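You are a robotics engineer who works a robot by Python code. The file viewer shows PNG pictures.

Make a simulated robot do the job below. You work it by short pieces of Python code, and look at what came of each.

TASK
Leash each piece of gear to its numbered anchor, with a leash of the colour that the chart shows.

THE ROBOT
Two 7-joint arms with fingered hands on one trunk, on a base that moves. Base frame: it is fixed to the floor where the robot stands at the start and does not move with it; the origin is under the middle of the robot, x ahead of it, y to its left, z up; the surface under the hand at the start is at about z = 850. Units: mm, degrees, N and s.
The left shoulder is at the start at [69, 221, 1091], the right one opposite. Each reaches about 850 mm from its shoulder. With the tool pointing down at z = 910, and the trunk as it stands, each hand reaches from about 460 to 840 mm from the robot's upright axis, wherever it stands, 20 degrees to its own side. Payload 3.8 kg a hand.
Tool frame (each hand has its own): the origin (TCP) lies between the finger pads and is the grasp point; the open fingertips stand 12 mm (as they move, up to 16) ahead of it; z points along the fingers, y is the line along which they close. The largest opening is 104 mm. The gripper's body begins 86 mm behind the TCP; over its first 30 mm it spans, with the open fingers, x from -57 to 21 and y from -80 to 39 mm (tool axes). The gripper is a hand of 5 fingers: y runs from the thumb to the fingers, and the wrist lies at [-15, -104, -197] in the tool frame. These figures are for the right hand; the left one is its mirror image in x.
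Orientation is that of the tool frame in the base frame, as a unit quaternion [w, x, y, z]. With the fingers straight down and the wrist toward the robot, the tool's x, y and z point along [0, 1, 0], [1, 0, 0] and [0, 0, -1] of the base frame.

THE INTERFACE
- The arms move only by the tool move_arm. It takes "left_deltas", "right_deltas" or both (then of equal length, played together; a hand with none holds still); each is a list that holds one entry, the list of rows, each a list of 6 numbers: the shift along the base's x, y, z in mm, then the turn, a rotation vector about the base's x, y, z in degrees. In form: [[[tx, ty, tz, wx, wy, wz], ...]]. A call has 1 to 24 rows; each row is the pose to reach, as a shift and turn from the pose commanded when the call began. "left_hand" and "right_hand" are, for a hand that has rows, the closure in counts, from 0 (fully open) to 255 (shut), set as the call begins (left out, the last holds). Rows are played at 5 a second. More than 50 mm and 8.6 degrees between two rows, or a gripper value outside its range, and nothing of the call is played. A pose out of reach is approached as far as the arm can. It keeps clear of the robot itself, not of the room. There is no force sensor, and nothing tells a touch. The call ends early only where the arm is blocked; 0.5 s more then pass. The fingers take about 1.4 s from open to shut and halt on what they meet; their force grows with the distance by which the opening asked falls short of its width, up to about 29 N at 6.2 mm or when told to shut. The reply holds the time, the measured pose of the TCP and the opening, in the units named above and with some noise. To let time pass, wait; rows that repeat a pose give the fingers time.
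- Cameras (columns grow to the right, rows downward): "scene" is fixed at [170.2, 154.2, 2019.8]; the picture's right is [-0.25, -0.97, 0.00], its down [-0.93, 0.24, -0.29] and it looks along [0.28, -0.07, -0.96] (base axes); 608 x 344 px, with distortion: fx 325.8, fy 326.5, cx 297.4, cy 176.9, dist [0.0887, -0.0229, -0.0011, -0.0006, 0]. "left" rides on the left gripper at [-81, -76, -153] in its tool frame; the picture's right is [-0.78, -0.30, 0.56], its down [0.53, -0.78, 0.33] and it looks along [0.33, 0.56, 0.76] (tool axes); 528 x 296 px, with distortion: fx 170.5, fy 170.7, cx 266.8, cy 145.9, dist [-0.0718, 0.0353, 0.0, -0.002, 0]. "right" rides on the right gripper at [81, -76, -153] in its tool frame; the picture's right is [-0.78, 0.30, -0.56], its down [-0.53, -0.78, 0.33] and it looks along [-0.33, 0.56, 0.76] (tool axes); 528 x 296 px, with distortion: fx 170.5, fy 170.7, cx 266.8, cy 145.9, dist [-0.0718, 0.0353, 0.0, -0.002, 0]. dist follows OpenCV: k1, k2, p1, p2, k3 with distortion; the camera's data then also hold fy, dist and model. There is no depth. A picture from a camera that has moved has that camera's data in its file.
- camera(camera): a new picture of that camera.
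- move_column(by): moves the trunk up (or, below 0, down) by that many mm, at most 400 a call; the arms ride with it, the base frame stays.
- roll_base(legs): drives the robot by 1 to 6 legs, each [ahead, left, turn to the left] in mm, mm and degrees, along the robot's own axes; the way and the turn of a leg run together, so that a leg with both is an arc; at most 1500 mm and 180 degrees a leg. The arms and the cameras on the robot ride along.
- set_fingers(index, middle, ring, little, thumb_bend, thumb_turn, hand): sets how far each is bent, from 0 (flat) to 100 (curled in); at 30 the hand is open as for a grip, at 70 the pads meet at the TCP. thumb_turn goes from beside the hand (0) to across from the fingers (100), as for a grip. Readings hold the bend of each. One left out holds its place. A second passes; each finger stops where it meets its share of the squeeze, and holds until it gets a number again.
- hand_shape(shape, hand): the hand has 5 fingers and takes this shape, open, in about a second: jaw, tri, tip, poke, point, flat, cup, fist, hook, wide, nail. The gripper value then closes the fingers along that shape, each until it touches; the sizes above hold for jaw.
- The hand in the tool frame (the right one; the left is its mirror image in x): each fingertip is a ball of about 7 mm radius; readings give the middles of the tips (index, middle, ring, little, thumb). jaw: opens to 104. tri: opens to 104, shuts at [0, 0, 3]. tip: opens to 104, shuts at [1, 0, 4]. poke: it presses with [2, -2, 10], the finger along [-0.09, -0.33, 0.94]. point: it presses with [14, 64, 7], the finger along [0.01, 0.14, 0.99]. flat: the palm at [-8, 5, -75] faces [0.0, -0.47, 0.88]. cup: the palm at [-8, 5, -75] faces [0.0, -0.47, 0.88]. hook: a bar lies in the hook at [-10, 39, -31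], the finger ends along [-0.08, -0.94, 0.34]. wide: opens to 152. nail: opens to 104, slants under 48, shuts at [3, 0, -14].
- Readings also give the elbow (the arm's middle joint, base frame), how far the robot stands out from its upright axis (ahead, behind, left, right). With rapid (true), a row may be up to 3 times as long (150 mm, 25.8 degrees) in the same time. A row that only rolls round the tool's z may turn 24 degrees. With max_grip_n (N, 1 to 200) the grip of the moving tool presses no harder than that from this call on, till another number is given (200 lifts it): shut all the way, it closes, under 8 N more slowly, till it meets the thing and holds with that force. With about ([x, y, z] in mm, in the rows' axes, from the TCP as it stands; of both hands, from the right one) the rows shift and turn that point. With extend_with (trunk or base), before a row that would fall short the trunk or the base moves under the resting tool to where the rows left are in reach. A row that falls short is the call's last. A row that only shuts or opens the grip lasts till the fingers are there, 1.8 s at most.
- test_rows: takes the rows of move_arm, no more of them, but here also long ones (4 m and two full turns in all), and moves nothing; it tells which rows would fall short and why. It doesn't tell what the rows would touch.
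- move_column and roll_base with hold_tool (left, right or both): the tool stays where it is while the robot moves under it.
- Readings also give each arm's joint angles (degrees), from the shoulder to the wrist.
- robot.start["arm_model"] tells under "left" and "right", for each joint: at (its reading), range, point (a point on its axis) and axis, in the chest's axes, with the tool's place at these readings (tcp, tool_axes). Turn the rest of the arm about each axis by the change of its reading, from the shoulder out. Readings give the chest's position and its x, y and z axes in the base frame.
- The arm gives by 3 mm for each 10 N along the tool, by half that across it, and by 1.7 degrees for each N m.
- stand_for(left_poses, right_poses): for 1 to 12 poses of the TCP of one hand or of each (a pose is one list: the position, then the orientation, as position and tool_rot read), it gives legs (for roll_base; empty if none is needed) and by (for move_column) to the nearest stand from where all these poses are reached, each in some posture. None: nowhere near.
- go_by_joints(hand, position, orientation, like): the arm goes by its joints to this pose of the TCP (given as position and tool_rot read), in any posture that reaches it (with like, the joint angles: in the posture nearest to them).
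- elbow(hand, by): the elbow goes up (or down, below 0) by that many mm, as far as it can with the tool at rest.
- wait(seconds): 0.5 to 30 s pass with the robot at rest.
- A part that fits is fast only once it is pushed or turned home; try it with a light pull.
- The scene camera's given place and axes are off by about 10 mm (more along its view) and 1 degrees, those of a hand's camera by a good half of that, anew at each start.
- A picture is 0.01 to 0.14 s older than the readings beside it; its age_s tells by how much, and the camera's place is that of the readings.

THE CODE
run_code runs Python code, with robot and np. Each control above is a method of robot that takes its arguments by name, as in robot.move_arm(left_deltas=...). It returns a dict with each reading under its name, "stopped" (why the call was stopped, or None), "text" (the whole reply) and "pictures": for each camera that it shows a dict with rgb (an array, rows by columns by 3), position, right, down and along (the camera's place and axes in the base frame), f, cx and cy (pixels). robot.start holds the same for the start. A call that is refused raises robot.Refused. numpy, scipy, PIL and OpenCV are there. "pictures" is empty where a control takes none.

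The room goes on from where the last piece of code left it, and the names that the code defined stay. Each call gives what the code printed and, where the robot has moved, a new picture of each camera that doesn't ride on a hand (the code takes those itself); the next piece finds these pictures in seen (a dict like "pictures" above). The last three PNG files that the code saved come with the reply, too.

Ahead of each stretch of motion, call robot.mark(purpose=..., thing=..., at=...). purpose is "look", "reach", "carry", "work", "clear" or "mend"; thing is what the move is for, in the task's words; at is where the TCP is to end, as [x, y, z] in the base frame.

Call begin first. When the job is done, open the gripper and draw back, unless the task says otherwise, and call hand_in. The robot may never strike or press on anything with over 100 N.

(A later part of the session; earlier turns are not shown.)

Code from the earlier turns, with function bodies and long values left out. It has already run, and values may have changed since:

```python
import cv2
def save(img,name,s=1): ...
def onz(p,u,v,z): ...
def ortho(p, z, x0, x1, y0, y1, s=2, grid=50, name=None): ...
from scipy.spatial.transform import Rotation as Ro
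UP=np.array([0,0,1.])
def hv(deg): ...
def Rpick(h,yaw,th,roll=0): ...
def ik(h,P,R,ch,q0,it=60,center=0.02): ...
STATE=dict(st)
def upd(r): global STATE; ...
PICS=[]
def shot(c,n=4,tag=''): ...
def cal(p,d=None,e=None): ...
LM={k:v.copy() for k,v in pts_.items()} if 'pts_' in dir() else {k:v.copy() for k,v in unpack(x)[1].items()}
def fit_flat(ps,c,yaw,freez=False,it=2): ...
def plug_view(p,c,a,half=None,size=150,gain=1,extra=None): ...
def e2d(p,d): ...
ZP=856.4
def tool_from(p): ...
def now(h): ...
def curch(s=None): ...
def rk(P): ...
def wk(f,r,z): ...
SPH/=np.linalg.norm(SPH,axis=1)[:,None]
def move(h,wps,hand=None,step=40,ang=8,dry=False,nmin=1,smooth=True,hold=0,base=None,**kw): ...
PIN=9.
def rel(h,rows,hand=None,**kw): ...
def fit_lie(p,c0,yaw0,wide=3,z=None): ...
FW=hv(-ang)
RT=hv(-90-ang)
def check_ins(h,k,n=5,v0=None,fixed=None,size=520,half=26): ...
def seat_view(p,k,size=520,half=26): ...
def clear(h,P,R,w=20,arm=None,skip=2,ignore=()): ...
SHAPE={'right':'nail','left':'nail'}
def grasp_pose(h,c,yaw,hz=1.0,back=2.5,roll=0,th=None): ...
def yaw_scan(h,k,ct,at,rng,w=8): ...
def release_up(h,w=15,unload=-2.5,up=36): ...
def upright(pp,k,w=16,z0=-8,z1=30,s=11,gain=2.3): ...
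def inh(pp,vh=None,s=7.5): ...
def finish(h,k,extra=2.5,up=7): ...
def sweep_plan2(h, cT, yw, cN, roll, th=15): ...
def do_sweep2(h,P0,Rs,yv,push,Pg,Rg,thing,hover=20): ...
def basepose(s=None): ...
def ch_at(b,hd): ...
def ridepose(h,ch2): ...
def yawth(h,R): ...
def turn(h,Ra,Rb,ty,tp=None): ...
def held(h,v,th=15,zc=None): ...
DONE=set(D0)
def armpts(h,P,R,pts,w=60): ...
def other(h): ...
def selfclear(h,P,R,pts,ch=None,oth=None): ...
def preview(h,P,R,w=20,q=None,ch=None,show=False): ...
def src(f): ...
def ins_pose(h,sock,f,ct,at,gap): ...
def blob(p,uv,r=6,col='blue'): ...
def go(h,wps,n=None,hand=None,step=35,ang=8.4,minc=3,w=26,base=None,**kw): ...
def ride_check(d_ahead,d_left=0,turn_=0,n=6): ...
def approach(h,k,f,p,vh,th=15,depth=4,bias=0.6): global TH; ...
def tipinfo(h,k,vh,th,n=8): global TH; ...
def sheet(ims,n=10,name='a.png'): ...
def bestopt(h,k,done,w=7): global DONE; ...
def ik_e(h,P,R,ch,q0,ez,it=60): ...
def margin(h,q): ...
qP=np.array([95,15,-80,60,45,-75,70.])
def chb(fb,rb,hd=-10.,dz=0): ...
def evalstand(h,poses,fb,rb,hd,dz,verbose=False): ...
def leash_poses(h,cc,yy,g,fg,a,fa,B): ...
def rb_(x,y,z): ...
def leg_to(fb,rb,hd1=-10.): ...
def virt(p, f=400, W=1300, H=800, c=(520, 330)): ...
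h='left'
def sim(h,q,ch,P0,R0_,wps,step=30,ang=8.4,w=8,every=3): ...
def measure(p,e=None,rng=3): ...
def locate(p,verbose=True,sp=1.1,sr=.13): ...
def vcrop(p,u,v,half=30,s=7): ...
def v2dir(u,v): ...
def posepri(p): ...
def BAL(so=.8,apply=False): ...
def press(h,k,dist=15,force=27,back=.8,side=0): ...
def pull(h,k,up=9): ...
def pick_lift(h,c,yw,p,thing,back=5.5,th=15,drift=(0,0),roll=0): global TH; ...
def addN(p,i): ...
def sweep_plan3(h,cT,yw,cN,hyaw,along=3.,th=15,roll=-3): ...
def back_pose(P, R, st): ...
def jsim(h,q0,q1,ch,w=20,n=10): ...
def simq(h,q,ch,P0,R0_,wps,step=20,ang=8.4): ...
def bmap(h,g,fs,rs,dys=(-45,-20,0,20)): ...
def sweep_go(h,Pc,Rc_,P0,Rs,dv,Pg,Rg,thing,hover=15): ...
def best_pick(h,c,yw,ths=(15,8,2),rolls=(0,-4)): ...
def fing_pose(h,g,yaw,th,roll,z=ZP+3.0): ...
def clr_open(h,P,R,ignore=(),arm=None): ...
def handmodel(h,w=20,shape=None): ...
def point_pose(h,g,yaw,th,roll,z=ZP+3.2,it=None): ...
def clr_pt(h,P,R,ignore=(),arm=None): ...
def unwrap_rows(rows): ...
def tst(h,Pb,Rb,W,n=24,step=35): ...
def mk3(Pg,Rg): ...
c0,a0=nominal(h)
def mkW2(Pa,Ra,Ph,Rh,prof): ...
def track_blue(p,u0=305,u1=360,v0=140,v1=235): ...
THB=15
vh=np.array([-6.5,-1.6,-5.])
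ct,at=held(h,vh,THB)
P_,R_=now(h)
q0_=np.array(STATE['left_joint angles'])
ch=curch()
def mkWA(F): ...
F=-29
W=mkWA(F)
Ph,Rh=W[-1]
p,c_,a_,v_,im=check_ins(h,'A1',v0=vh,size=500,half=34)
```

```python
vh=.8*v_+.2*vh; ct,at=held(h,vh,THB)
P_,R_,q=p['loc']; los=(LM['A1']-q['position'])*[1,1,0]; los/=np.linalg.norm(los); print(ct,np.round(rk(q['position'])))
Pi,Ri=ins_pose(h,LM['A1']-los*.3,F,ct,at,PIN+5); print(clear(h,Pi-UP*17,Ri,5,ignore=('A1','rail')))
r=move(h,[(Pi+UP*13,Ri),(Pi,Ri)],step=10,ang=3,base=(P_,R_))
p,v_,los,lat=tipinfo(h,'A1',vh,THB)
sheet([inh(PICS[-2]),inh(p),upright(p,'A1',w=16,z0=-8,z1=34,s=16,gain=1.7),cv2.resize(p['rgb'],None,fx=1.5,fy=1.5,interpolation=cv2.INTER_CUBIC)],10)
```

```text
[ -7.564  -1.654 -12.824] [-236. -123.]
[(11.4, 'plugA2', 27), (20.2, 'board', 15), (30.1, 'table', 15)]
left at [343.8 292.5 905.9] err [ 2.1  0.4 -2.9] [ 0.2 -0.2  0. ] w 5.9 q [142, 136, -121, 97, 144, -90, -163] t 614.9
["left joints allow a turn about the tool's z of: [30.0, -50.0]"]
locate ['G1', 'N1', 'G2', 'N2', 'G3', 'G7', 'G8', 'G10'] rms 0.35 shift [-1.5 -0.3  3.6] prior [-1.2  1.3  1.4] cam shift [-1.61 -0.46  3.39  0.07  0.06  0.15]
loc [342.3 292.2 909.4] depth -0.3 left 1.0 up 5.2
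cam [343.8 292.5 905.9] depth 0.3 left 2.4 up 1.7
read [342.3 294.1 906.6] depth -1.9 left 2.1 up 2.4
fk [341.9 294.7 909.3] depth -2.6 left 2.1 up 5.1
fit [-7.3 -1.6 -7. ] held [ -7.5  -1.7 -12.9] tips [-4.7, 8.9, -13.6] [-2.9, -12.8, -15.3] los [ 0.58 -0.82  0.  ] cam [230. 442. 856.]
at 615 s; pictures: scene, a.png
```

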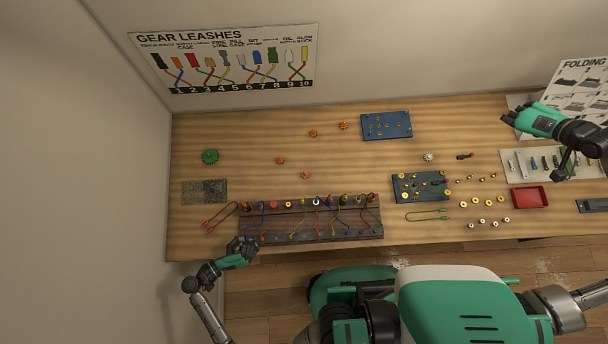

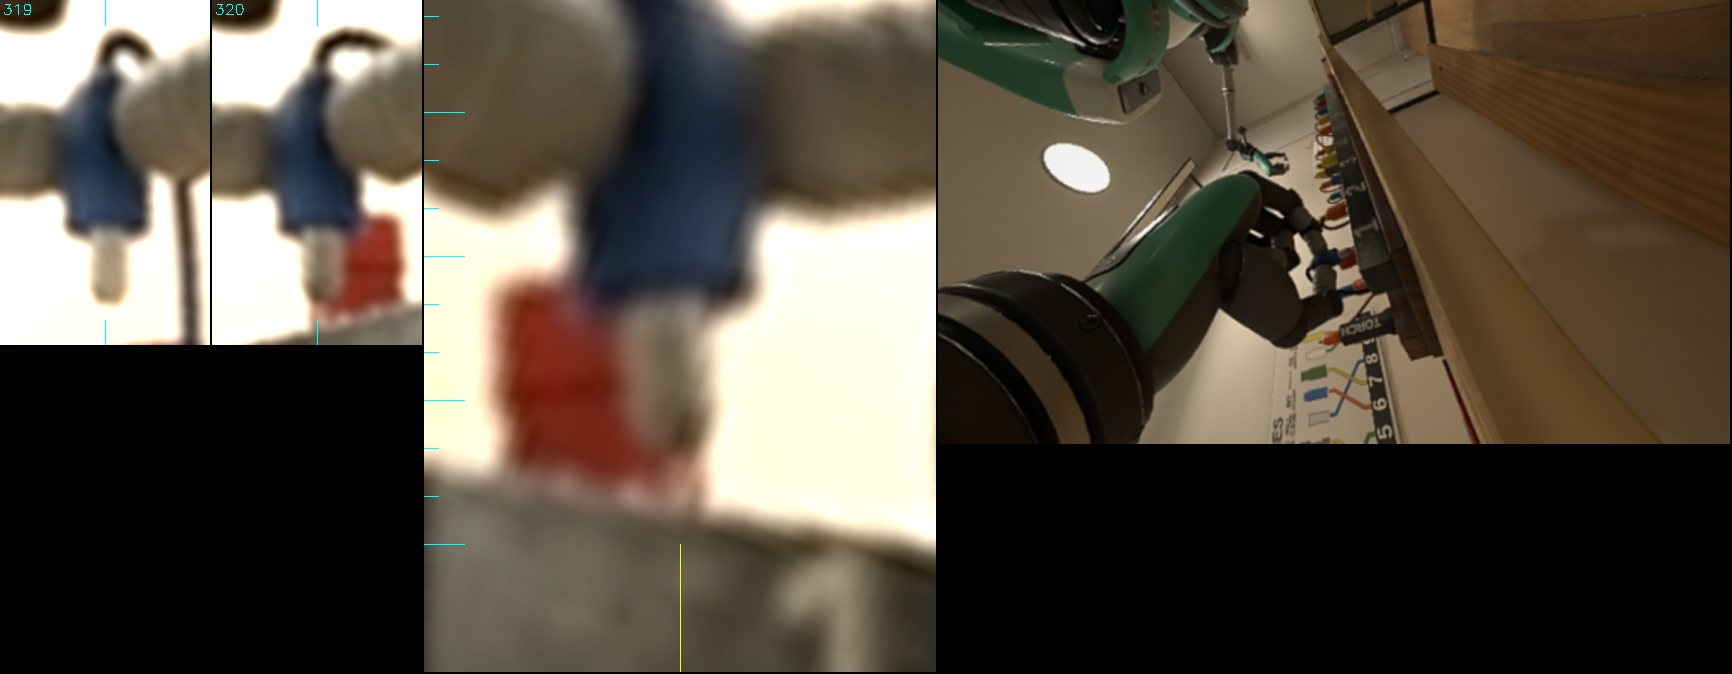

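```python
robot.mark(purpose='work',thing='leash plug into anchor 1',at=[342,292,891])
s_=los*.5-lat*.9
r=rel(h,[s_-UP*2.6,s_-UP*5,s_-UP*7.2,s_-UP*9.3],max_grip_n=13)
p=shot(h,8); print(locate(p)[0].round(1))
sheet([inh(PICS[-2]),inh(p),upright(p,'A1',w=16,z0=-8,z1=34,s=16,gain=1.9)],10)
```

```text
left at [341.8 289.8 896.4] moved [-2.  -2.7 -9.5] [ 0.3  0.  -0.1] w 5.4 tips [-3.7, 8.2, -14.3] [-2.3, -13.2, -15.0] t 616.2
locate ['N1', 'N2', 'G7', 'G8', 'G10'] rms 0.15 shift [-0.8  1.5  3.8] prior [-0.2  1.3  0.9] cam shift [-0.58  1.55  3.33 -0.01  0.16  0.01]
[341.  291.3 900.2]
at 616 s; pictures: scene, a.png
```

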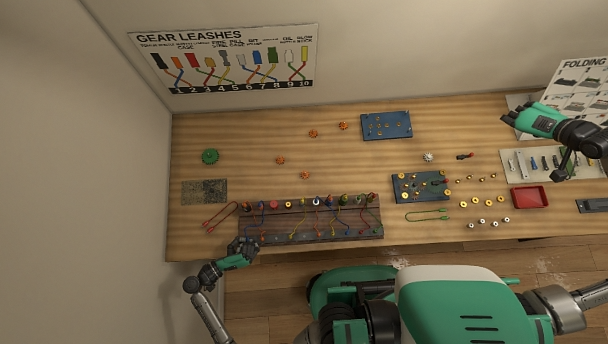

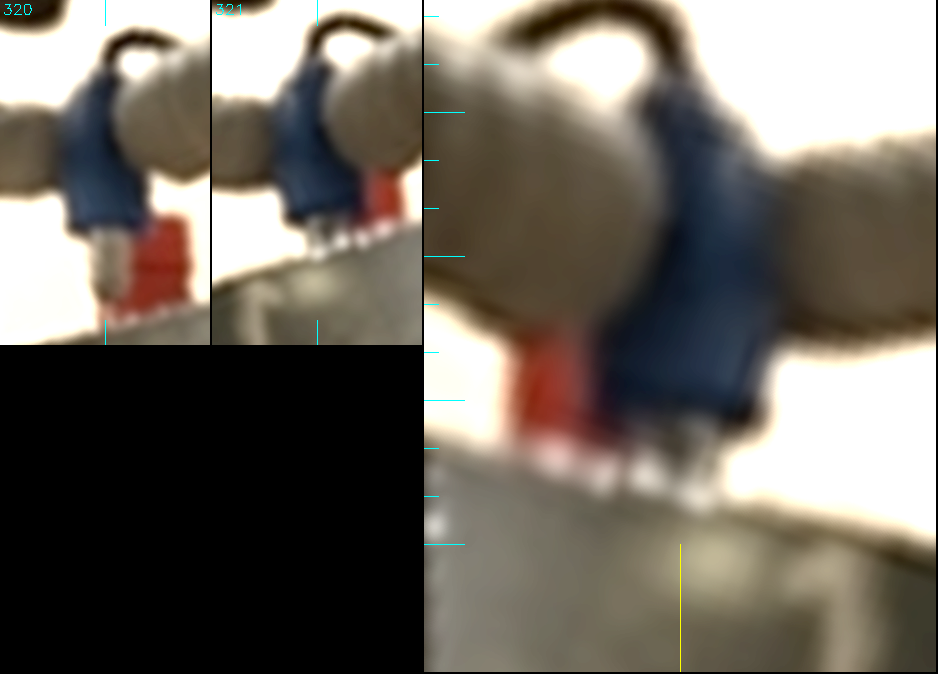

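```python
r=rel(h,[[0,0,0],-UP*2.2-los*.2+lat*.3,-UP*4.4-los*.4+lat*.5,-UP*6.5-los*.5+lat*.6],max_grip_n=28)
p=shot(h,8); print(locate(p)[0].round(1))
sheet([inh(PICS[-2]),inh(p),upright(p,'A1',w=16,z0=-8,z1=34,s=16,gain=2.2)],10)
```

```text
left at [342.6 290.1 893.5] moved [ 0.8  0.3 -2.9] [-0.2 -0.1 -0. ] w 4.7 tips [-3.7, 8.2, -14.3] [-0.8, -11.0, -16.1] t 617.4
locate ['N2', 'G8', 'G10'] rms 0.20 shift [-1.3  1.9  2.7] prior [-0.7  1.8  1. ] cam shift [-1.18  1.9   2.46  0.    0.08  0.01]
[341.3 292.  896.2]
at 617 s; pictures: scene, a.png
```

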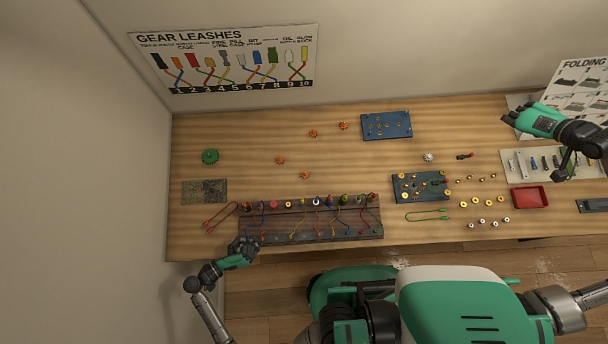

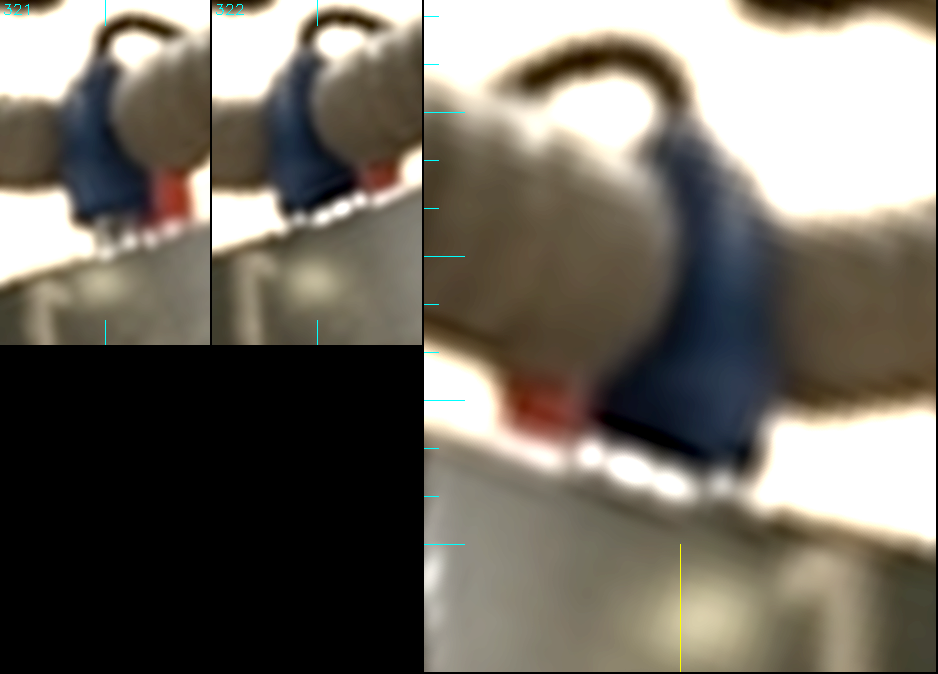

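```python
s_=lat*.4
r=rel(h,[s_*.6-UP*1.5,s_-UP*4,s_-UP*6.5,s_-UP*8.5],max_grip_n=29)
p=shot(h,8); print(locate(p)[0].round(1))
sheet([inh(PICS[-2]),inh(p),upright(p,'A1',w=16,z0=-8,z1=34,s=16,gain=2.2)],10)
```

```text
left at [343.4 291.5 887.5] moved [ 0.8  1.4 -5.9] [ 0.2 -0.   0.1] w 4.4 tips [-3.7, 8.2, -14.3] [-0.8, -11.0, -16.1] t 618.7
locate ['N2', 'G10'] rms 0.11 shift [-2.2  1.2  3.2] prior [-1.1  1.3  1.4] cam shift [-1.95  1.38  3.   -0.07  0.1   0.  ]
[341.1 292.7 890.7]
at 619 s; pictures: scene, a.png
```

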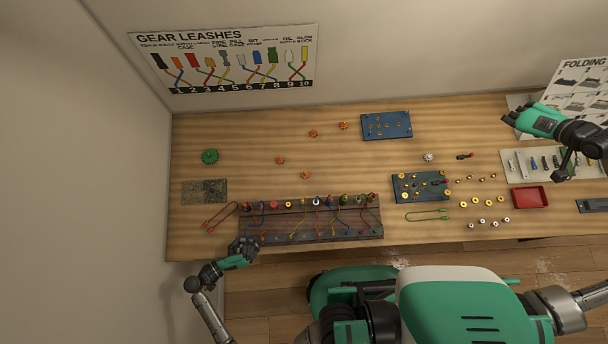

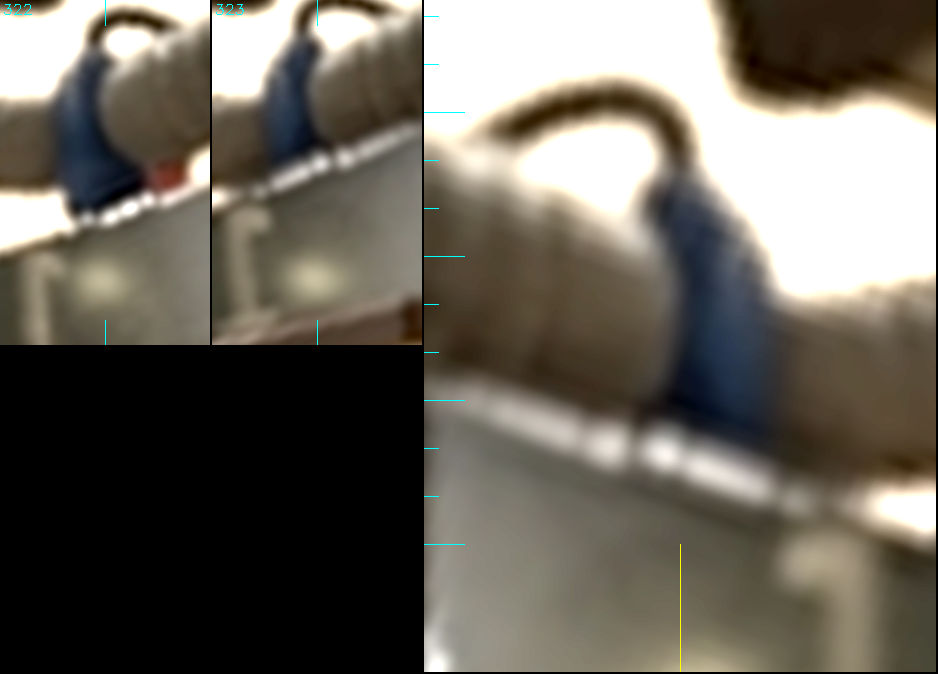

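```python
r=rel(h,[-UP*1.6,-UP*1.6,UP*2.5,UP*6,UP*9])
p=shot(h,8); print(locate(p)[0].round(1)); sheet([inh(p),upright(p,'A1',w=16,z0=-8,z1=34,s=16,gain=2.2)])
```

```text
left at [343.6 291.6 889.9] moved [0.2 0.1 2.4] [-0.1  0.2 -0.1] w 4.2 tips [-3.7, 8.2, -14.3] [-0.8, -11.0, -16.1] t 620.2
locate ['N2', 'G7', 'G8', 'G10'] rms 0.39 shift [-1.9  0.5  2. ] prior [-1.7  0.4  0.2] cam shift [-1.96  0.37  1.74  0.07  0.08  0.01]
[341.7 292.1 892. ]
at 620 s; pictures: scene, a.png
```

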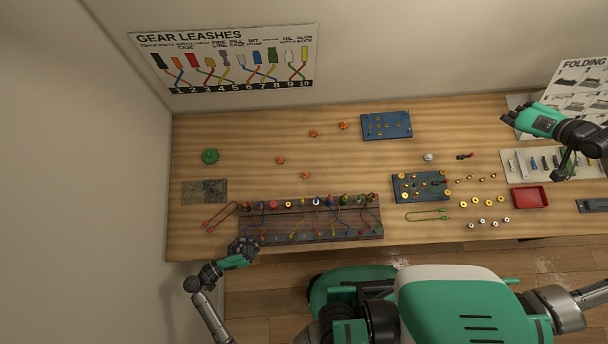

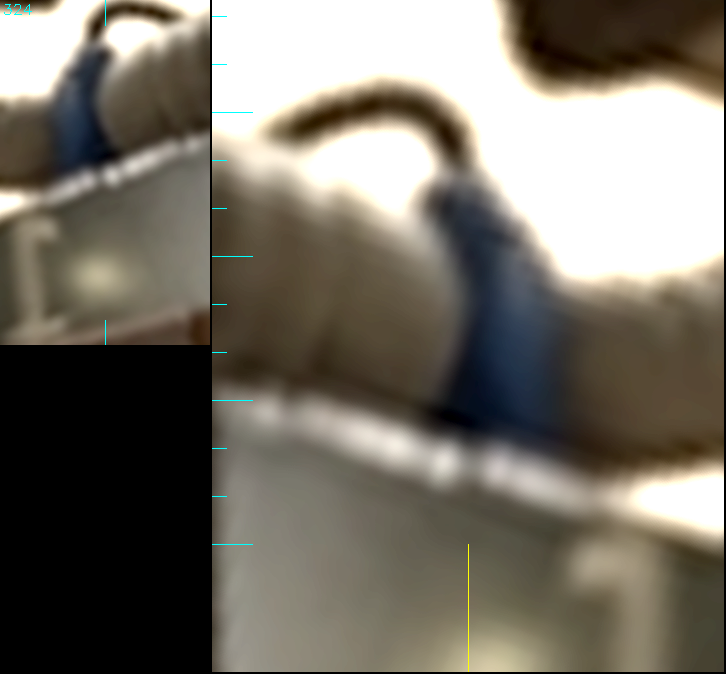

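```python
DONE.add('A1')
P_,R_=now(h); f_=R_[:,2]*[1,1,0]; f_/=np.linalg.norm(f_)
robot.mark(purpose='clear',thing='blue leash plug',at=(P_-f_*16+UP*42).round(0).tolist())
r=rel(h,[-UP*1.5,-UP*1.5,-UP*1.5,-UP*1-f_*1.5,UP*3-f_*6,UP*18-f_*13,UP*42-f_*16],hand=int(round(255*(1-16/104))))
p=shot(h,8); locate(p); ps=shot('scene',12)
sheet([upright(p,'A1',gain=1.8),seat_view(p,'A1',418),upright(p,'A2',gain=1.8),ortho(cal(ps),ZP,130,560,-520,470,s=1.6)])
print(STATE['left_joint angles'],STATE['left_elbow'])
```

```text
left at [329.2 299.4 932.1] moved [-14.5   7.8  42.1] [0.1 0.1 0.1] w 17.8 tips [-3.0, 15.7, -13.4] [-2.4, -16.1, -14.8] t 622.2
locate ['G1', 'N1', 'G2', 'N2', 'G3', 'G4', 'G5', 'G6', 'G7', 'G8', 'G10'] rms 0.34 shift [-1.1  0.4  2.7] prior [-0.7  0.7  0.6] cam shift [-0.82  0.61  2.56 -0.08  0.07 -0.  ]
[140.2, 136.5, -115.4, 99.0, 145.2, -91.7, -159.7] [-72.3, 336.9, 962.9]
at 622 s; pictures: scene, a.png
```

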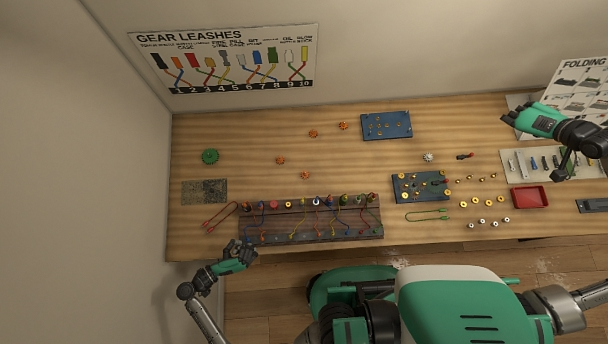

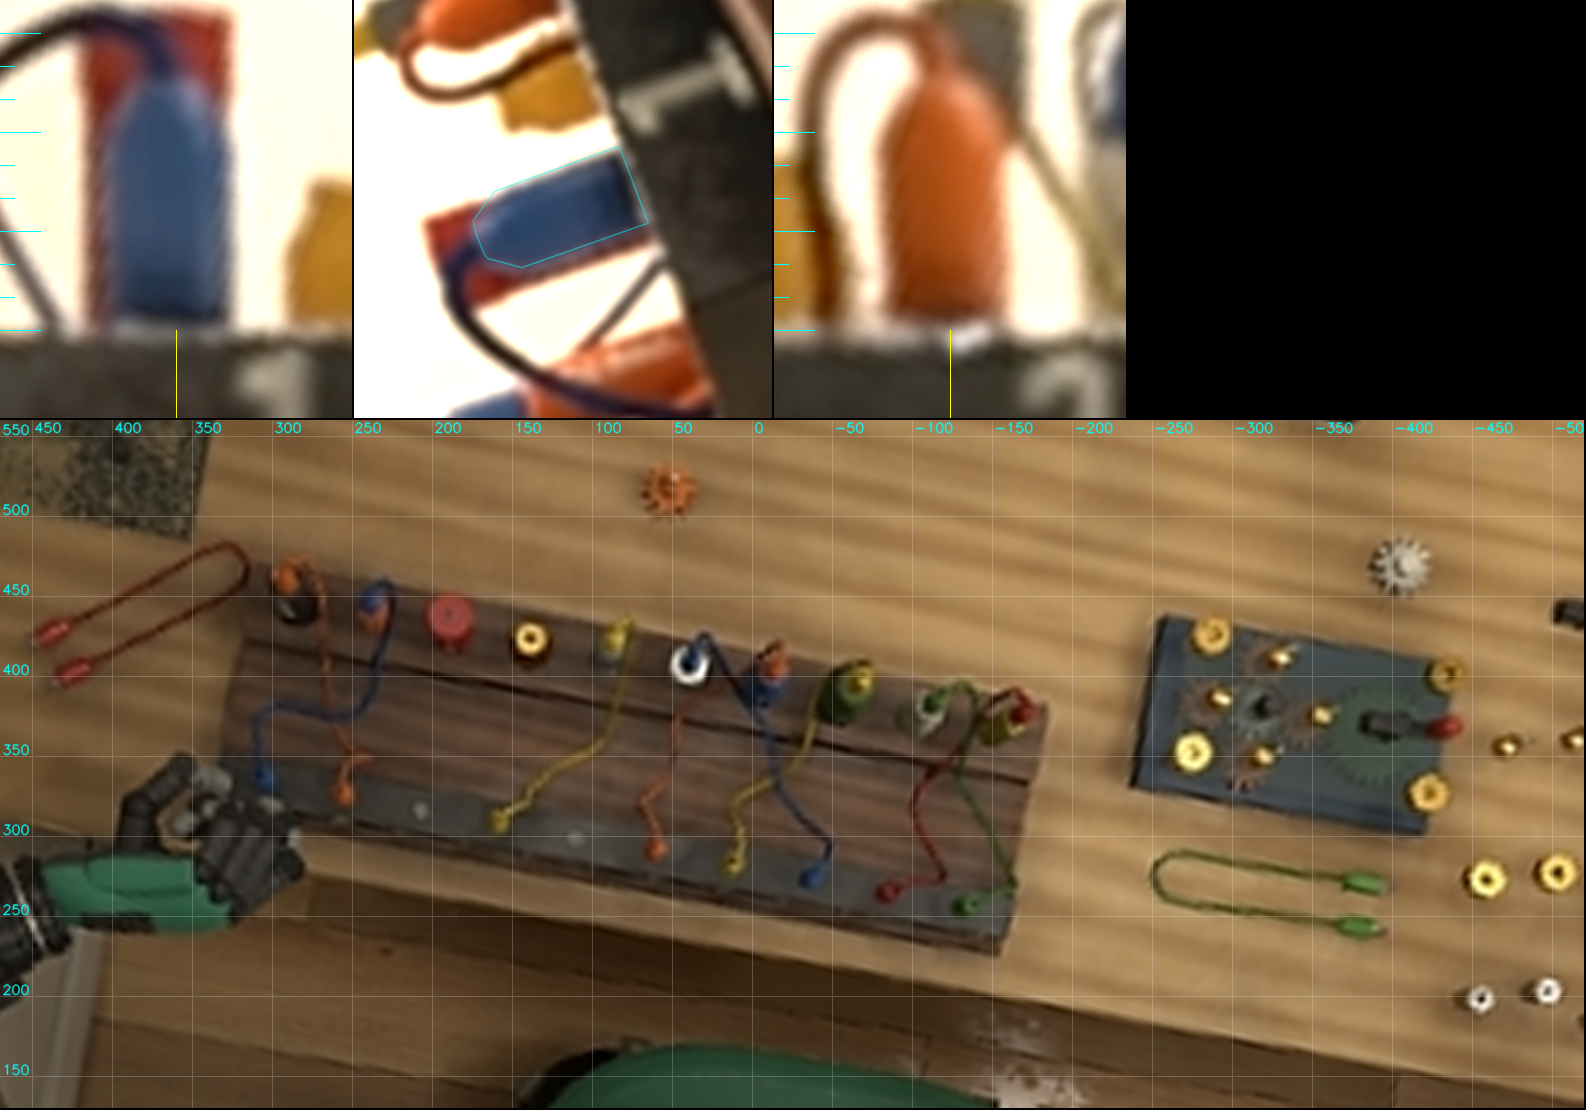

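```python
cs={k:fit_flat([cal(ps)],np.array(v+(ZP,)),-96)[:2] for k,v in (('g2a',(271.,-381.)),('g2b',(243.,-378.)))}; print({k:(v[0].round(1),round(v[1]),np.round(rk(v[0]))) for k,v in cs.items()})
q=cal(ps)
for nm,uv,z in (('sign base L',(518,138),851),('sign base R',(607,133),851),('tray',(512,187),851),('black',(580,205),851)): print(nm,np.round(rk(onz(q,*uv,z))))
for xy in ((272,-458),(198,-455),(273,-503),(203,-497)): print(np.round(rk(np.array(xy+(0,),float))))
save(cv2.resize(ps['rgb'][30:300,360:608],None,fx=4,fy=4,interpolation=cv2.INTER_CUBIC),'b.png')
cT=cs['g2b'][0]; cN=cs['g2a'][0]
P0s,Rs,dvu=sweep_plan3(h,cT,-96,cN,-96,along=1.5); cT2=cT+dvu*22; Pg,Rg=grasp_pose(h,cT2,-99,hz=.9,back=5.5)
print(clr_open(h,P0s,Rs,ignore=('table',)),clr_open(h,P0s+dvu*24,Rs,ignore=('table',)),clear(h,Pg,Rg,24,ignore=('table',)))
PS=[('sw',(P0s,Rs),qP,1070),('pick',(Pg,Rg),qP,1070),('hi',(wk(-80,680,1200),Rpick(h,-100,-15)),qP,1130)]
res=sorted([(evalstand(h,PS,fb,rb,hd,0),fb,rb,hd) for fb in (-480,-520,-560,-600,-640) for rb in (680,740,800,860,920) for hd in (-10,-25)],reverse=True)
print([(round(r_[0]),)+r_[1:] for r_ in res[:30]]); evalstand(h,PS,*res[0][1:],0,verbose=True)
```

```text
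{'g2a': (array([ 270.4, -382.9,  856.6]), -96, array([-45., 682.])), 'g2b': (array([ 243.3, -378.8,  856.6]), -96, array([-73., 683.]))}
sign base L [ 204. 1004.]
sign base R [ 198. 1307.]
tray [ 22. 938.]
black [ -56. 1139.]
[-30. 756.]
[-103.  766.]
[-21. 800.]
[-91. 807.]
[(22.5, 'gearbox', 7), (159.2, 'rail', 42), (166.8, 'board', 42)] [(46.4, 'gearbox', 7), (160.8, 'rail', 42), (168.4, 'board', 42)] [(25.6, 'gearbox', 7), (147.1, 'rail', 43), (153.1, 'board', 42)]
[(-28, -520, 680, -25), (-31, -640, 920, -10), (-33, -600, 920, -10), (-35, -560, 920, -10), (-40, -520, 920, -10), (-45, -560, 860, -10), (-46, -600, 860, -10), (-48, -640, 920, -25), (-50, -480, 740, -10), (-50, -640, 860, -10), (-54, -560, 860, -25), (-58, -560, 800, -25), (-59, -640, 860, -25), (-62, -520, 860, -10), (-64, -600, 920, -25), (-70, -600, 800, -10), (-71, -600, 860, -25), (-75, -640, 800, -25), (-77, -560, 800, -10), (-79, -640, 800, -10), (-87, -560, 920, -25), (-96, -600, 800, -25), (-114, -480, 920, -10), (-114, -640, 680, -10), (-119, -640, 740, -25), (-122, -640, 740, -10), (-129, -600, 740, -10), (-129, -480, 680, -25), (-130, -520, 920, -25), (-131, -480, 800, -10)]
    ('sw', 14, [95, 59, -91, 144, 45, -87, 113], 521, 1069)
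    ('pick', 5, [95, 61, -99, 144, 37, -80, 111], 511, 1069)
    ('hi', 203, [92, -23, -4, 102, -81, -115, -35], 882, 1078)
at 622 s; pictures: b.png
```

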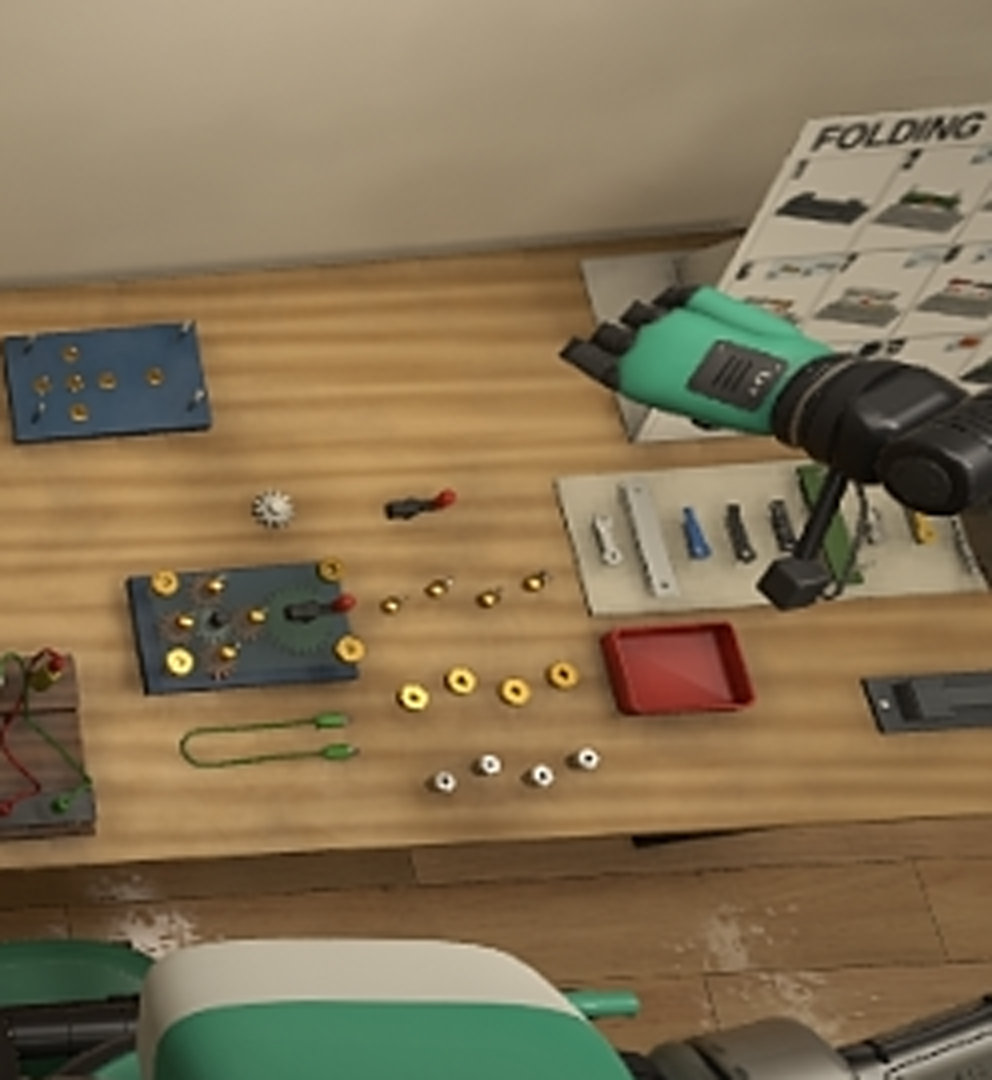

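```python
PS=[('sw',(P0s,Rs),qP,1070),('sw2',(P0s+dvu*24,Rs),qP,1070),('pick',(Pg,Rg),qP,1070)]
res=sorted([(round(evalstand(h,PS,fb,rb,hd,0)),fb,rb,hd) for fb in (-520,-560,-600,-640,-680) for rb in (560,620,680,740,800,860) for hd in (-10,-25,-40)],reverse=True)
for hd in (-10,-25,-40):
    print(hd)
    for fb in (-520,-560,-600,-640,-680): print(fb,[next(x[0] for x in res if x[1:]==(fb,rb,hd)) for rb in (560,620,680,740,800,860)])
```

```text
-10
-520 [25, 15, 7, 0, -72, -95]
-560 [29, 21, 13, 7, 4, 3]
-600 [34, 28, 21, 15, 12, 11]
-640 [34, 36, 29, 24, 20, 20]
-680 [32, 43, 38, 32, 29, 29]
-25
-520 [14, 4, -28, -139, -214, -210]
-560 [19, 9, 1, -82, -58, -54]
-600 [25, 15, 8, 3, -1, 0]
-640 [31, 22, 15, 11, 8, 0]
-680 [37, 30, 23, 19, 17, 17]
-40
-520 [2, -89, -258, -487, -448, -266]
-560 [6, -50, -122, -223, -254, -192]
-600 [11, 3, -69, -68, -86, -46]
-640 [17, 9, 3, -12, -29, 0]
-680 [24, 16, 11, 0, 6, 8]
at 622 s; pictures: none, as the robot has not moved
```

```python
for st in ((-560,480,-10),(-600,480,-10),(-600,540,-10),(-620,600,-10),(-660,660,-10),(-660,800,-10)):
    ch=chb(*st); oth=ridepose('right',ch); print(st)
    for nm,(P_,R_) in (('sw',(P0s,Rs)),('pick',(Pg,Rg)),('hi',(wk(-70,640,1160),Rpick(h,-100,-35)))):
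        for ez in (1070,):
            qq,e,pts=ik_e(h,P_,R_,ch,np.array([100,20,-60,100,40,-80,60.]),ez if nm!='hi' else 1130); el=ch[1].T@(pts[3]-ch[0])
            print('   ',nm,qq.round(),round(e,1),round(margin(h,qq)),'elbow in chest',el.round(),'self',round(selfclear(h,P_,R_,pts,oth=oth)))
print(robot.stand_for(left_poses=[list(P0s)+list(np.roll(Ro.from_matrix(Rs).as_quat(),1)),list(Pg)+list(np.roll(Ro.from_matrix(Rg).as_quat(),1))])['text'])
```

```text
(-560, 480, -10)
    sw [ 97.  -3. -92.  94.  49. -83. 108.] 0.0 20 elbow in chest [328. 178.  37.] self 138
    pick [ 98.  -1. -97.  94.  46. -77. 108.] 0.0 22 elbow in chest [329. 187.  37.] self 168
    hi [ 116.  -23.  -45.   39.    7. -115.   27.] 167.7 0 elbow in chest [264.  88. 134.] self -17
(-600, 480, -10)
    sw [ 97.  -3. -91.  86.  50. -79. 103.] 0.0 20 elbow in chest [327. 176.  37.] self 137
    pick [ 98.  -2. -97.  86.  48. -72. 103.] 0.0 21 elbow in chest [328. 184.  37.] self 168
    hi [ 117.  -23.  -35.   29.   -4. -115.   24.] 205.7 0 elbow in chest [262.  91. 141.] self -5
(-600, 540, -10)
    sw [ 97.   9. -91.  98.  50. -79. 103.] 0.0 32 elbow in chest [330. 236.  37.] self 168
    pick [ 98.  10. -97.  98.  46. -72. 103.] 0.0 33 elbow in chest [330. 244.  37.] self 197
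    hi [ 111.  -23.  -42.   44.    0. -115.   21.] 96.3 0 elbow in chest [275.  89. 115.] self 39
(-620, 600, -10)
    sw [ 97.  20. -91. 104.  50. -76.  99.] 0.0 39 elbow in chest [322. 292.  36.] self 193
    pick [ 98.  21. -96. 104.  46. -69.  99.] 0.0 40 elbow in chest [320. 299.  35.] self 213
    hi [ 105.  -23.  -39.   55.   -5. -115.   14.] 55.6 0 elbow in chest [287.  90.  89.] self 86
(-660, 660, -10)
    sw [ 97.  29. -90. 104.  53. -71.  90.] 0.0 40 elbow in chest [308. 336.  32.] self 209
    pick [ 97.  30. -95. 102.  49. -63.  90.] 0.0 42 elbow in chest [305. 341.  32.] self 230
    hi [ 105.  -13.  -44.   59.    5. -115.   14.] 37.8 0 elbow in chest [304. 137.  95.] self 124
(-660, 800, -10)
    sw [ 95.  53. -88. 114.  57. -63.  77.] 0.0 30 elbow in chest [237. 438.  18.] self 322
    pick [ 96.  54. -93. 111.  54. -55.  75.] 0.0 33 elbow in chest [235. 439.  17.] self 322
    hi [ 111.   19.  -61.   82.   37. -115.   22.] 25.6 0 elbow in chest [300. 293. 114.] self 248
legs: []
by: 0.0
at 622 s; pictures: scene
```

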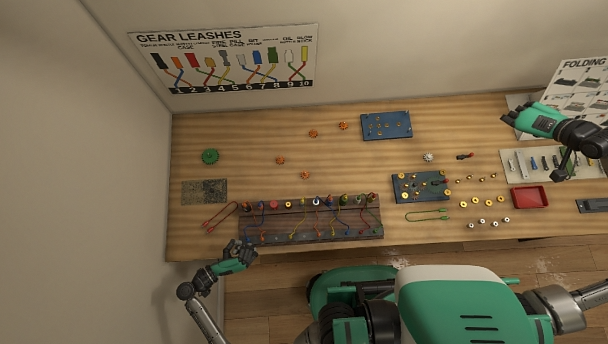

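```python
for k in ('G3','A5'): print(k,yaw_scan(h,k,c0,a0,(-30,-20,-14,-8,-2,4,10,16,24),w=6))
qLo=np.array([-5,30,30,125,90,-55,-125.]); qHi=np.array([130,115,-125,125,135,-25,-140.])
def best_m(h,pose,ch,seeds):
    b=(-999,None)
    for q0,ez in seeds:
        qq,e,pts=ik_e(h,*pose,ch,q0,ez,it=36); m=min(margin(h,qq),(qq[3]-14)*.6)-2*e
        if m>b[0]: b=(round(m),qq.round().astype(int).tolist())
    return b
for fb in (-520,-550,-580,-610):
    for rb in (470,510,550):
        ch=chb(fb,rb,-10)
        o=[best_m(h,(P0s,Rs),ch,[(np.array([97,9,-91,98,50,-79,103.]),1070)])[0]]
        o+=[[best_m(h,ins_pose(h,LM['G3'],F,c0,a0,0),ch,[sd])[0] for sd in ((qLo,880),(qHi,1020))] for F in (6,14)]
        o+=[[best_m(h,grasp_pose(h,wk(f,70,ZP),y,hz=.9,back=5),ch,[(qP,1080)])[0] for f,y in ((120,20),(120,-20),(150,-100),(150,-30))]]
        o+=[best_m(h,ins_pose(h,LM['A5'],-8,c0,a0,0),ch,[(qLo,850)])[0]]
        print(fb,rb,o)
```

```text
G3 [(-30, [(-1.1, 'plugG2'), (-0.5, 'plugA1')]), (-20, [(0.7, 'plugA1'), (2.8, 'plugG2')]), (-14, [(5.2, 'plugG2'), (10.8, 'rail')]), (-8, [(5.6, 'plugG2'), (17.0, 'rail')]), (-2, [(6.8, 'plugG2'), (21.5, 'G2')]), (4, [(8.6, 'plugG2'), (22.3, 'G2')]), (10, [(10.9, 'plugG2'), (23.4, 'G2')]), (16, [(13.5, 'plugG2'), (24.8, 'G2')]), (24, [(17.4, 'plugG2'), (27.2, 'G2')])]
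A5 [(-30, [(-6.4, 'plugA4'), (11.3, 'plugA6')]), (-20, [(-1.9, 'plugA4'), (6.5, 'plugA6')]), (-14, [(1.7, 'plugA4'), (3.8, 'plugA6')]), (-8, [(1.8, 'plugA6'), (2.6, 'plugA4')]), (-2, [(1.0, 'plugA6'), (4.1, 'plugA4')]), (4, [(0.3, 'plugA6'), (6.2, 'plugA4')]), (10, [(-4.5, 'plugA6'), (8.8, 'plugA4')]), (16, [(-9.2, 'plugA6'), (11.7, 'plugA4')]), (24, [(-11.2, 'plugA6'), (15.8, 'plugA4')])]
-520 470 [18, [19, 12], [14, 9], [12, 31, 29, 39], 2]
-520 510 [26, [24, 15], [20, 14], [15, 35, 24, 37], 8]
-520 550 [28, [31, 17], [26, 17], [19, 39, 17, 34], 14]
-550 470 [18, [24, 0], [20, -17], [16, 34, 22, 33], 6]
-550 510 [26, [30, 5], [25, 4], [14, 35, 15, 31], 11]
-550 550 [31, [36, 7], [30, 8], [10, 32, -4, 28], 17]
-580 470 [18, [30, -1], [25, -82], [-15, 30, 10, 25], 11]
-580 510 [26, [35, -61], [30, -72], [-25, 28, -14, 23], 16]
-580 550 [34, [41, -51], [36, -9], [-38, 25, -55, 19], 21]
-610 470 [18, [36, -2], [31, 1], [-85, 22, -34, 15], 16]
-610 510 [26, [41, -306], [36, -205], [-101, 19, -64, 10], 20]
-610 550 [33, [47, -126], [42, -106], [-121, 15, -99, -3], 26]
at 622 s; pictures: none, as the robot has not moved
```

```python
ST=(-540,535,-10.); ch=chb(*ST); oth=ridepose('right',ch)
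pts_=[wk(-85,650,980),wk(-72,600,1080),wk(-58,540,1160),wk(0,500,1190),wk(100,470,1190),wk(160,330,1180),wk(165,180,1165)]
qs=ik_e(h,Pg,Rg,ch,np.array([97,9,-91,98,50,-79,103.]),1070)[0]
for X in pts_:
    o=[]
    for yaw in (-130,-100,-70):
        for th in (0,20,40,60):
            for ro in (0,20):
                R=Rpick(h,yaw,th,ro); qq,e,pp=ik(h,X,R,ch,qs,it=25); m=min(margin(h,qq),(qq[3]-14)*.6)-2*e
                o.append((round(m),yaw,th,ro,qq.round().astype(int).tolist(),round(selfclear(h,X,R,pp,oth=oth))))
    o.sort(reverse=True); print(np.round(rk(X)),X[2],o[0],[x[:4] for x in o[1:9]]); qs=np.array(o[0][4],float)
```

```text
[-85. 650.] 980.0 (37, -130, 0, 0, [113, 16, -86, 107, 69, -76, 65], 154) [(35, -130, 60, 0), (34, -130, 20, 0), (33, -130, 40, 0), (30, -100, 20, 0), (30, -130, 60, 20), (26, -100, 0, 0), (23, -130, 40, 20), (21, -130, 0, 20)]
[-72. 600.] 1080.0 (38, -130, 20, 0, [110, 31, -71, 106, 88, -72, 55], 178) [(37, -130, 40, 0), (36, -130, 60, 0), (34, -130, 0, 0), (32, -100, 20, 0), (29, -130, 60, 20), (24, -100, 0, 0), (24, -130, 40, 20), (22, -100, 40, 0)]
[-58. 540.] 1160.0 (43, -130, 60, 0, [87, 41, -46, 101, 110, -64, 49], 241) [(43, -130, 40, 0), (35, -130, 60, 20), (35, -130, 20, 0), (31, -130, 40, 20), (29, -100, 40, 0), (29, -100, 20, 0), (29, -130, 20, 20), (28, -130, 0, 0)]
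[  0. 500.] 1190.0 (47, -130, 60, 20, [78, 34, -29, 92, 107, -64, 26], 278) [(47, -130, 40, 20), (43, -130, 20, 20), (40, -100, 40, 0), (39, -130, 60, 0), (39, -130, 0, 20), (35, -100, 60, 0), (34, -130, 40, 0), (33, -100, 20, 20)]
[100. 470.] 1190.0 (48, -100, 60, 20, [82, 39, -37, 94, 77, -49, 53], 311) [(48, -100, 40, 20), (42, -70, 60, 0), (42, -100, 60, 0), (41, -130, 0, 20), (40, -100, 20, 20), (37, -100, 40, 0), (37, -130, 20, 20), (34, -70, 60, 20)]
[160. 330.] 1180.0 (48, -70, 60, 20, [80, 49, -37, 96, 48, -50, 79], 322) [(46, -70, 40, 20), (44, -70, 60, 0), (37, -70, 40, 0), (37, -100, 20, 20), (37, -100, 0, 20), (36, -100, 40, 20), (33, -100, 60, 20), (31, -70, 20, 20)]
[165. 180.] 1165.0 (41, -70, 60, 20, [76, 60, -32, 83, 76, -42, 51], 322) [(41, -70, 40, 20), (39, -70, 20, 20), (35, -70, 60, 0), (34, -100, 0, 20), (29, -70, 40, 0), (29, -70, 0, 20), (29, -100, 20, 20), (22, -70, 20, 0)]
at 622 s; pictures: none, as the robot has not moved
```

```python
lg=leg_to(*ST); print(lg,ride_check(*lg,n=3))
P_,R_=now(h); c1,C1=curch(); ch2=chb(*ST); T=ch2[1]@C1.T; Pa=T@(P_-c1)+ch2[0]; Ra=T@R_; print(np.round(rk(Pa)))
q0_=np.array(STATE['left_joint angles'])
def mkWg(Pa,Ra,Ps_,Rs): return [(Pa+UP*45+FW*30+RT*15,turn(h,Ra,Rs,.05,.15)),(wk(-120,140,1030),turn(h,Ra,Rs,.25,.45)),(wk(-55,300,1045),turn(h,Ra,Rs,.55,.8)),(wk(-65,500,1020),turn(h,Ra,Rs,.85,1)),(Ps_+UP*105-RT*35,Rs)]
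Wg=mkWg(Pa,Ra,P0s,Rs)
SHAPE[h]='jaw'
_=sim(h,q0_,ch2,Pa,Ra,Wg+[(P0s+UP*30,Rs),(P0s,Rs)],step=40,every=2,w=86)
SHAPE[h]='nail'
```

```text
[-105.4, -54.8, 0.0] [[(236.2, 'gearbox', 3), (40.9, 'plugA1', 14)], [(242.7, 'gearbox', 3), (67.4, 'plugA1', 15)], [(250.9, 'gearbox', 3), (91.7, 'table', 15)]]
[-216.   56.]
0 [230. 253. 957.] [ 138.  134. -111.  105.  142.  -86. -148.] 0.0 el [-615.   85.] 975 [(82.2, 'plugA1', 14), (89.3, 'rail', 14)] 322
2 [257. 222. 992.] [ 132.  127. -101.  114.  135.  -75. -123.] 0.0 el [-605.   65.] 1011 [(92.4, 'plugA2', 14), (95.0, 'plugA1', 14)] 322
4 [ 281.  185. 1016.] [123. 118. -91. 120. 127. -68. -95.] 0.0 el [-576.   42.] 1052 [(107.2, 'plugA2', 14), (113.5, 'plugA4', 2)] 322
6 [ 300.  137. 1032.] [116. 105. -81. 121. 118. -66. -65.] 0.0 el [-524.   25.] 1085 [(116.2, 'plugG5', 2), (123.6, 'plugA6', 2)] 322
8 [ 313.   76. 1038.] [111.  92. -75. 121. 109. -68. -35.] 0.0 el [-460.   20.] 1103 [(100.6, 'plugG7', 2), (108.3, 'plugG8', 2)] 322
10 [ 325.   15. 1043.] [110.  78. -73. 116. 102. -74.  -9.] 0.0 el [-387.   33.] 1114 [(79.3, 'plugG8', 2), (95.6, 'plugG7', 2)] 322
12 [ 318.  -55. 1039.] [109.  68. -73. 117.  96. -74.  16.] 0.0 el [-341.   53.] 1119 [(85.1, 'plugG8', 2), (85.7, 'plugG10', 2)] 322
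14 [ 300. -130. 1029.] [109.  58. -75. 120.  87. -74.  43.] 0.0 el [-299.   79.] 1124 [(67.3, 'plugG10', 2), (92.4, 'G10', 2)] 322
16 [ 280. -204. 1017.] [110.  46. -78. 120.  79. -76.  70.] 0.0 el [-255.  120.] 1130 [(80.7, 'plugG10', 39), (96.4, 'gearbox', 2)] 283
18 [ 249. -271.  996.] [112.  32. -82. 119.  70. -81.  91.] 0.0 el [-215.  181.] 1141 [(75.9, 'gearbox', 2), (112.8, 'plugG10', 39)] 205
20 [ 218. -335.  970.] [113.  16. -87. 114.  66. -86. 108.] 0.0 el [-190.  257.] 1149 [(57.5, 'gearbox', 2), (112.9, 'table', 2)] 140
22 [ 209. -370.  906.] [108.   9. -94. 109.  58. -82. 114.] 0.0 el [-181.  295.] 1122 [(24.3, 'gearbox', 5), (48.6, 'table', 2)] 146
23 [ 208. -376.  868.] [104.   7. -97. 108.  53. -81. 115.] 0.0 el [-180.  303.] 1100 [(11.2, 'table', 2), (22.5, 'gearbox', 7)] 169
at 622 s; pictures: none, as the robot has not moved
```

```python
robot.mark(purpose='reach',thing='green leash plug',at=P0s.round(0).tolist())
r=upd(robot.roll_base(legs=[lg])); print(r['robot x, y, heading'],rk(basepose()[0]),r['stopped'])
Pa,Ra=now(h); Wg=mkWg(Pa,Ra,P0s,Rs)[:-1]+[(P0s+UP*115-RT*45-FW*6,Rs),(P0s+UP*62-FW*8,Rs)]
print(tst(h,Pa,Ra,Wg+[(P0s,Rs)],step=40))
SHAPE[h]='jaw'
try: r=go(h,Wg,step=40,hand=48,w=86)
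finally: SHAPE[h]='nail'
p=shot(h,6)
cs={k:fit_lie(p,cs[k][0],cs[k][1]) for k in ('g2a','g2b')}; print(cs)
sheet([plug_view(cal(p),cc,hv(yy),half=28,size=400,gain=1.4) for cc,yy in cs.values()]+[cv2.resize(p['rgb'],None,fx=1.6,fy=1.6)])
```

```text
[-189.4, -148.5, -9.9] (np.float64(-541.261739196556), np.float64(534.4500501590097)) None
every row is in reach
preview 22 (37.6, 'gearbox', 3) 21 0.0 [111.   8. -92. 109.  61. -84. 114.]
left at [ 199.3 -373.4  928.4] err [-0.5  1.1 -1.7] [-0.1 -0.   0.2] w 85.6 q [116, 8, -96, 110, 65, -79, 116] elbow [201.8, 19.2, 1169.3] t 628.7
{'g2a': (array([ 271.807, -384.247,  856.63 ]), np.float64(-86.03897526940113)), 'g2b': (array([ 242.554, -380.879,  856.63 ]), np.float64(-99.89217662705795))}
at 629 s; pictures: scene, a.png
```

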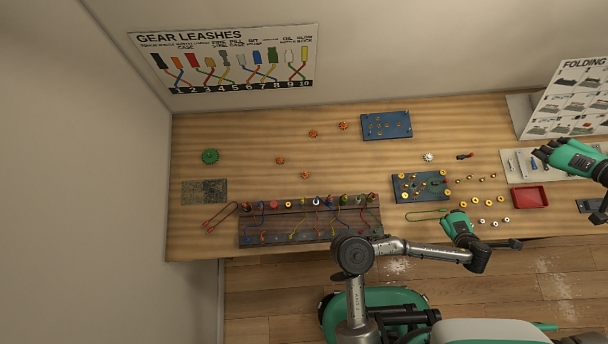

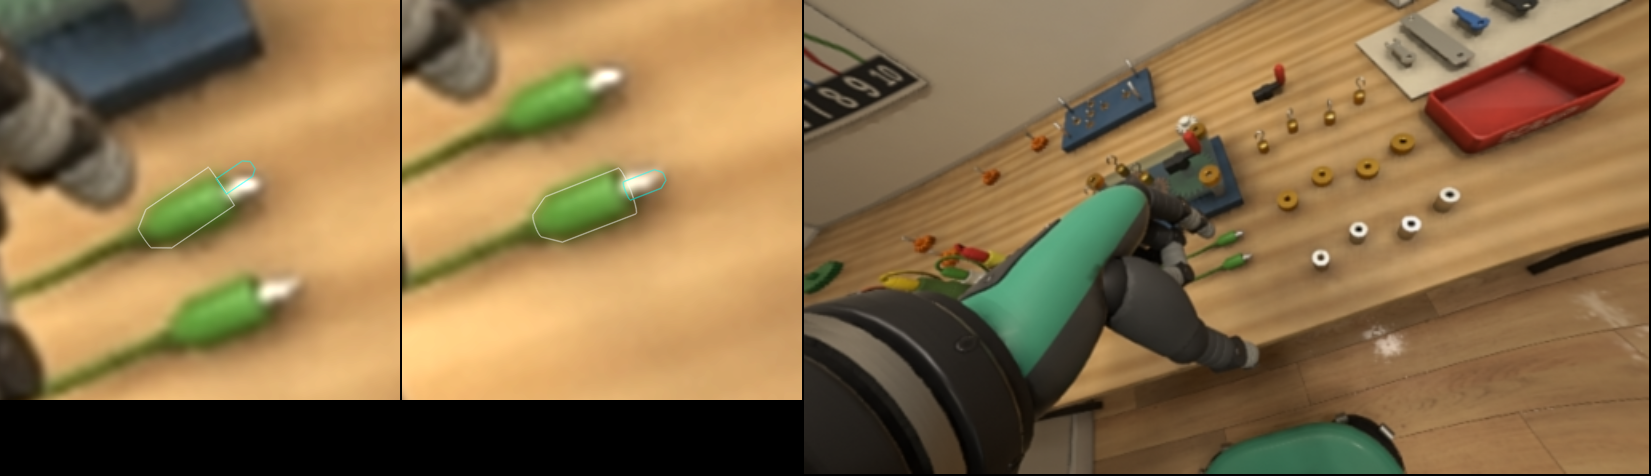

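```python
cT=cs['g2b'][0]; cN=cT+hv(-7)*28
P0s,Rs,dvu=sweep_plan3(h,cT,-97,cN,-97,along=1.5)
SHAPE[h]='jaw'
try: r=go(h,[(P0s+UP*24,Rs)],step=16,w=86)
finally: SHAPE[h]='nail'
p=shot(h,6); cs={'g2a':fit_lie(p,cN,-97),'g2b':fit_lie(p,cT,-97)}; print(cs); P_,R_=tool_from(p)
sheet([plug_view(cal(p),cc,hv(yy),half=34,size=480,gain=1.4,extra=[P_+R_@np.array(STATE[h+'_fingertips'][0])+7*SPH]) for cc,yy in cs.values()]+[ortho(cal(p),ZP,210,310,-430,-340,s=5,grid=10)])
```

```text
preview 3 (22.8, 'gearbox', 7) 2 0.0 [110.   7. -98. 108.  58. -79. 115.]
left at [ 207.6 -378.2  893.7] err [ 0.4 -0.8  1.6] [-0.  -0.  -0.1] w 85.6 q [113, 7, -100, 108, 60, -76, 116] elbow [203.2, 14.4, 1149.1] t 630.0
{'g2a': (array([ 269.466, -387.785,  856.63 ]), np.float64(-95.7667492692211)), 'g2b': (array([ 242.411, -382.72 ,  856.63 ]), np.float64(-97.89423830141612))}
at 630 s; pictures: scene, a.png
```

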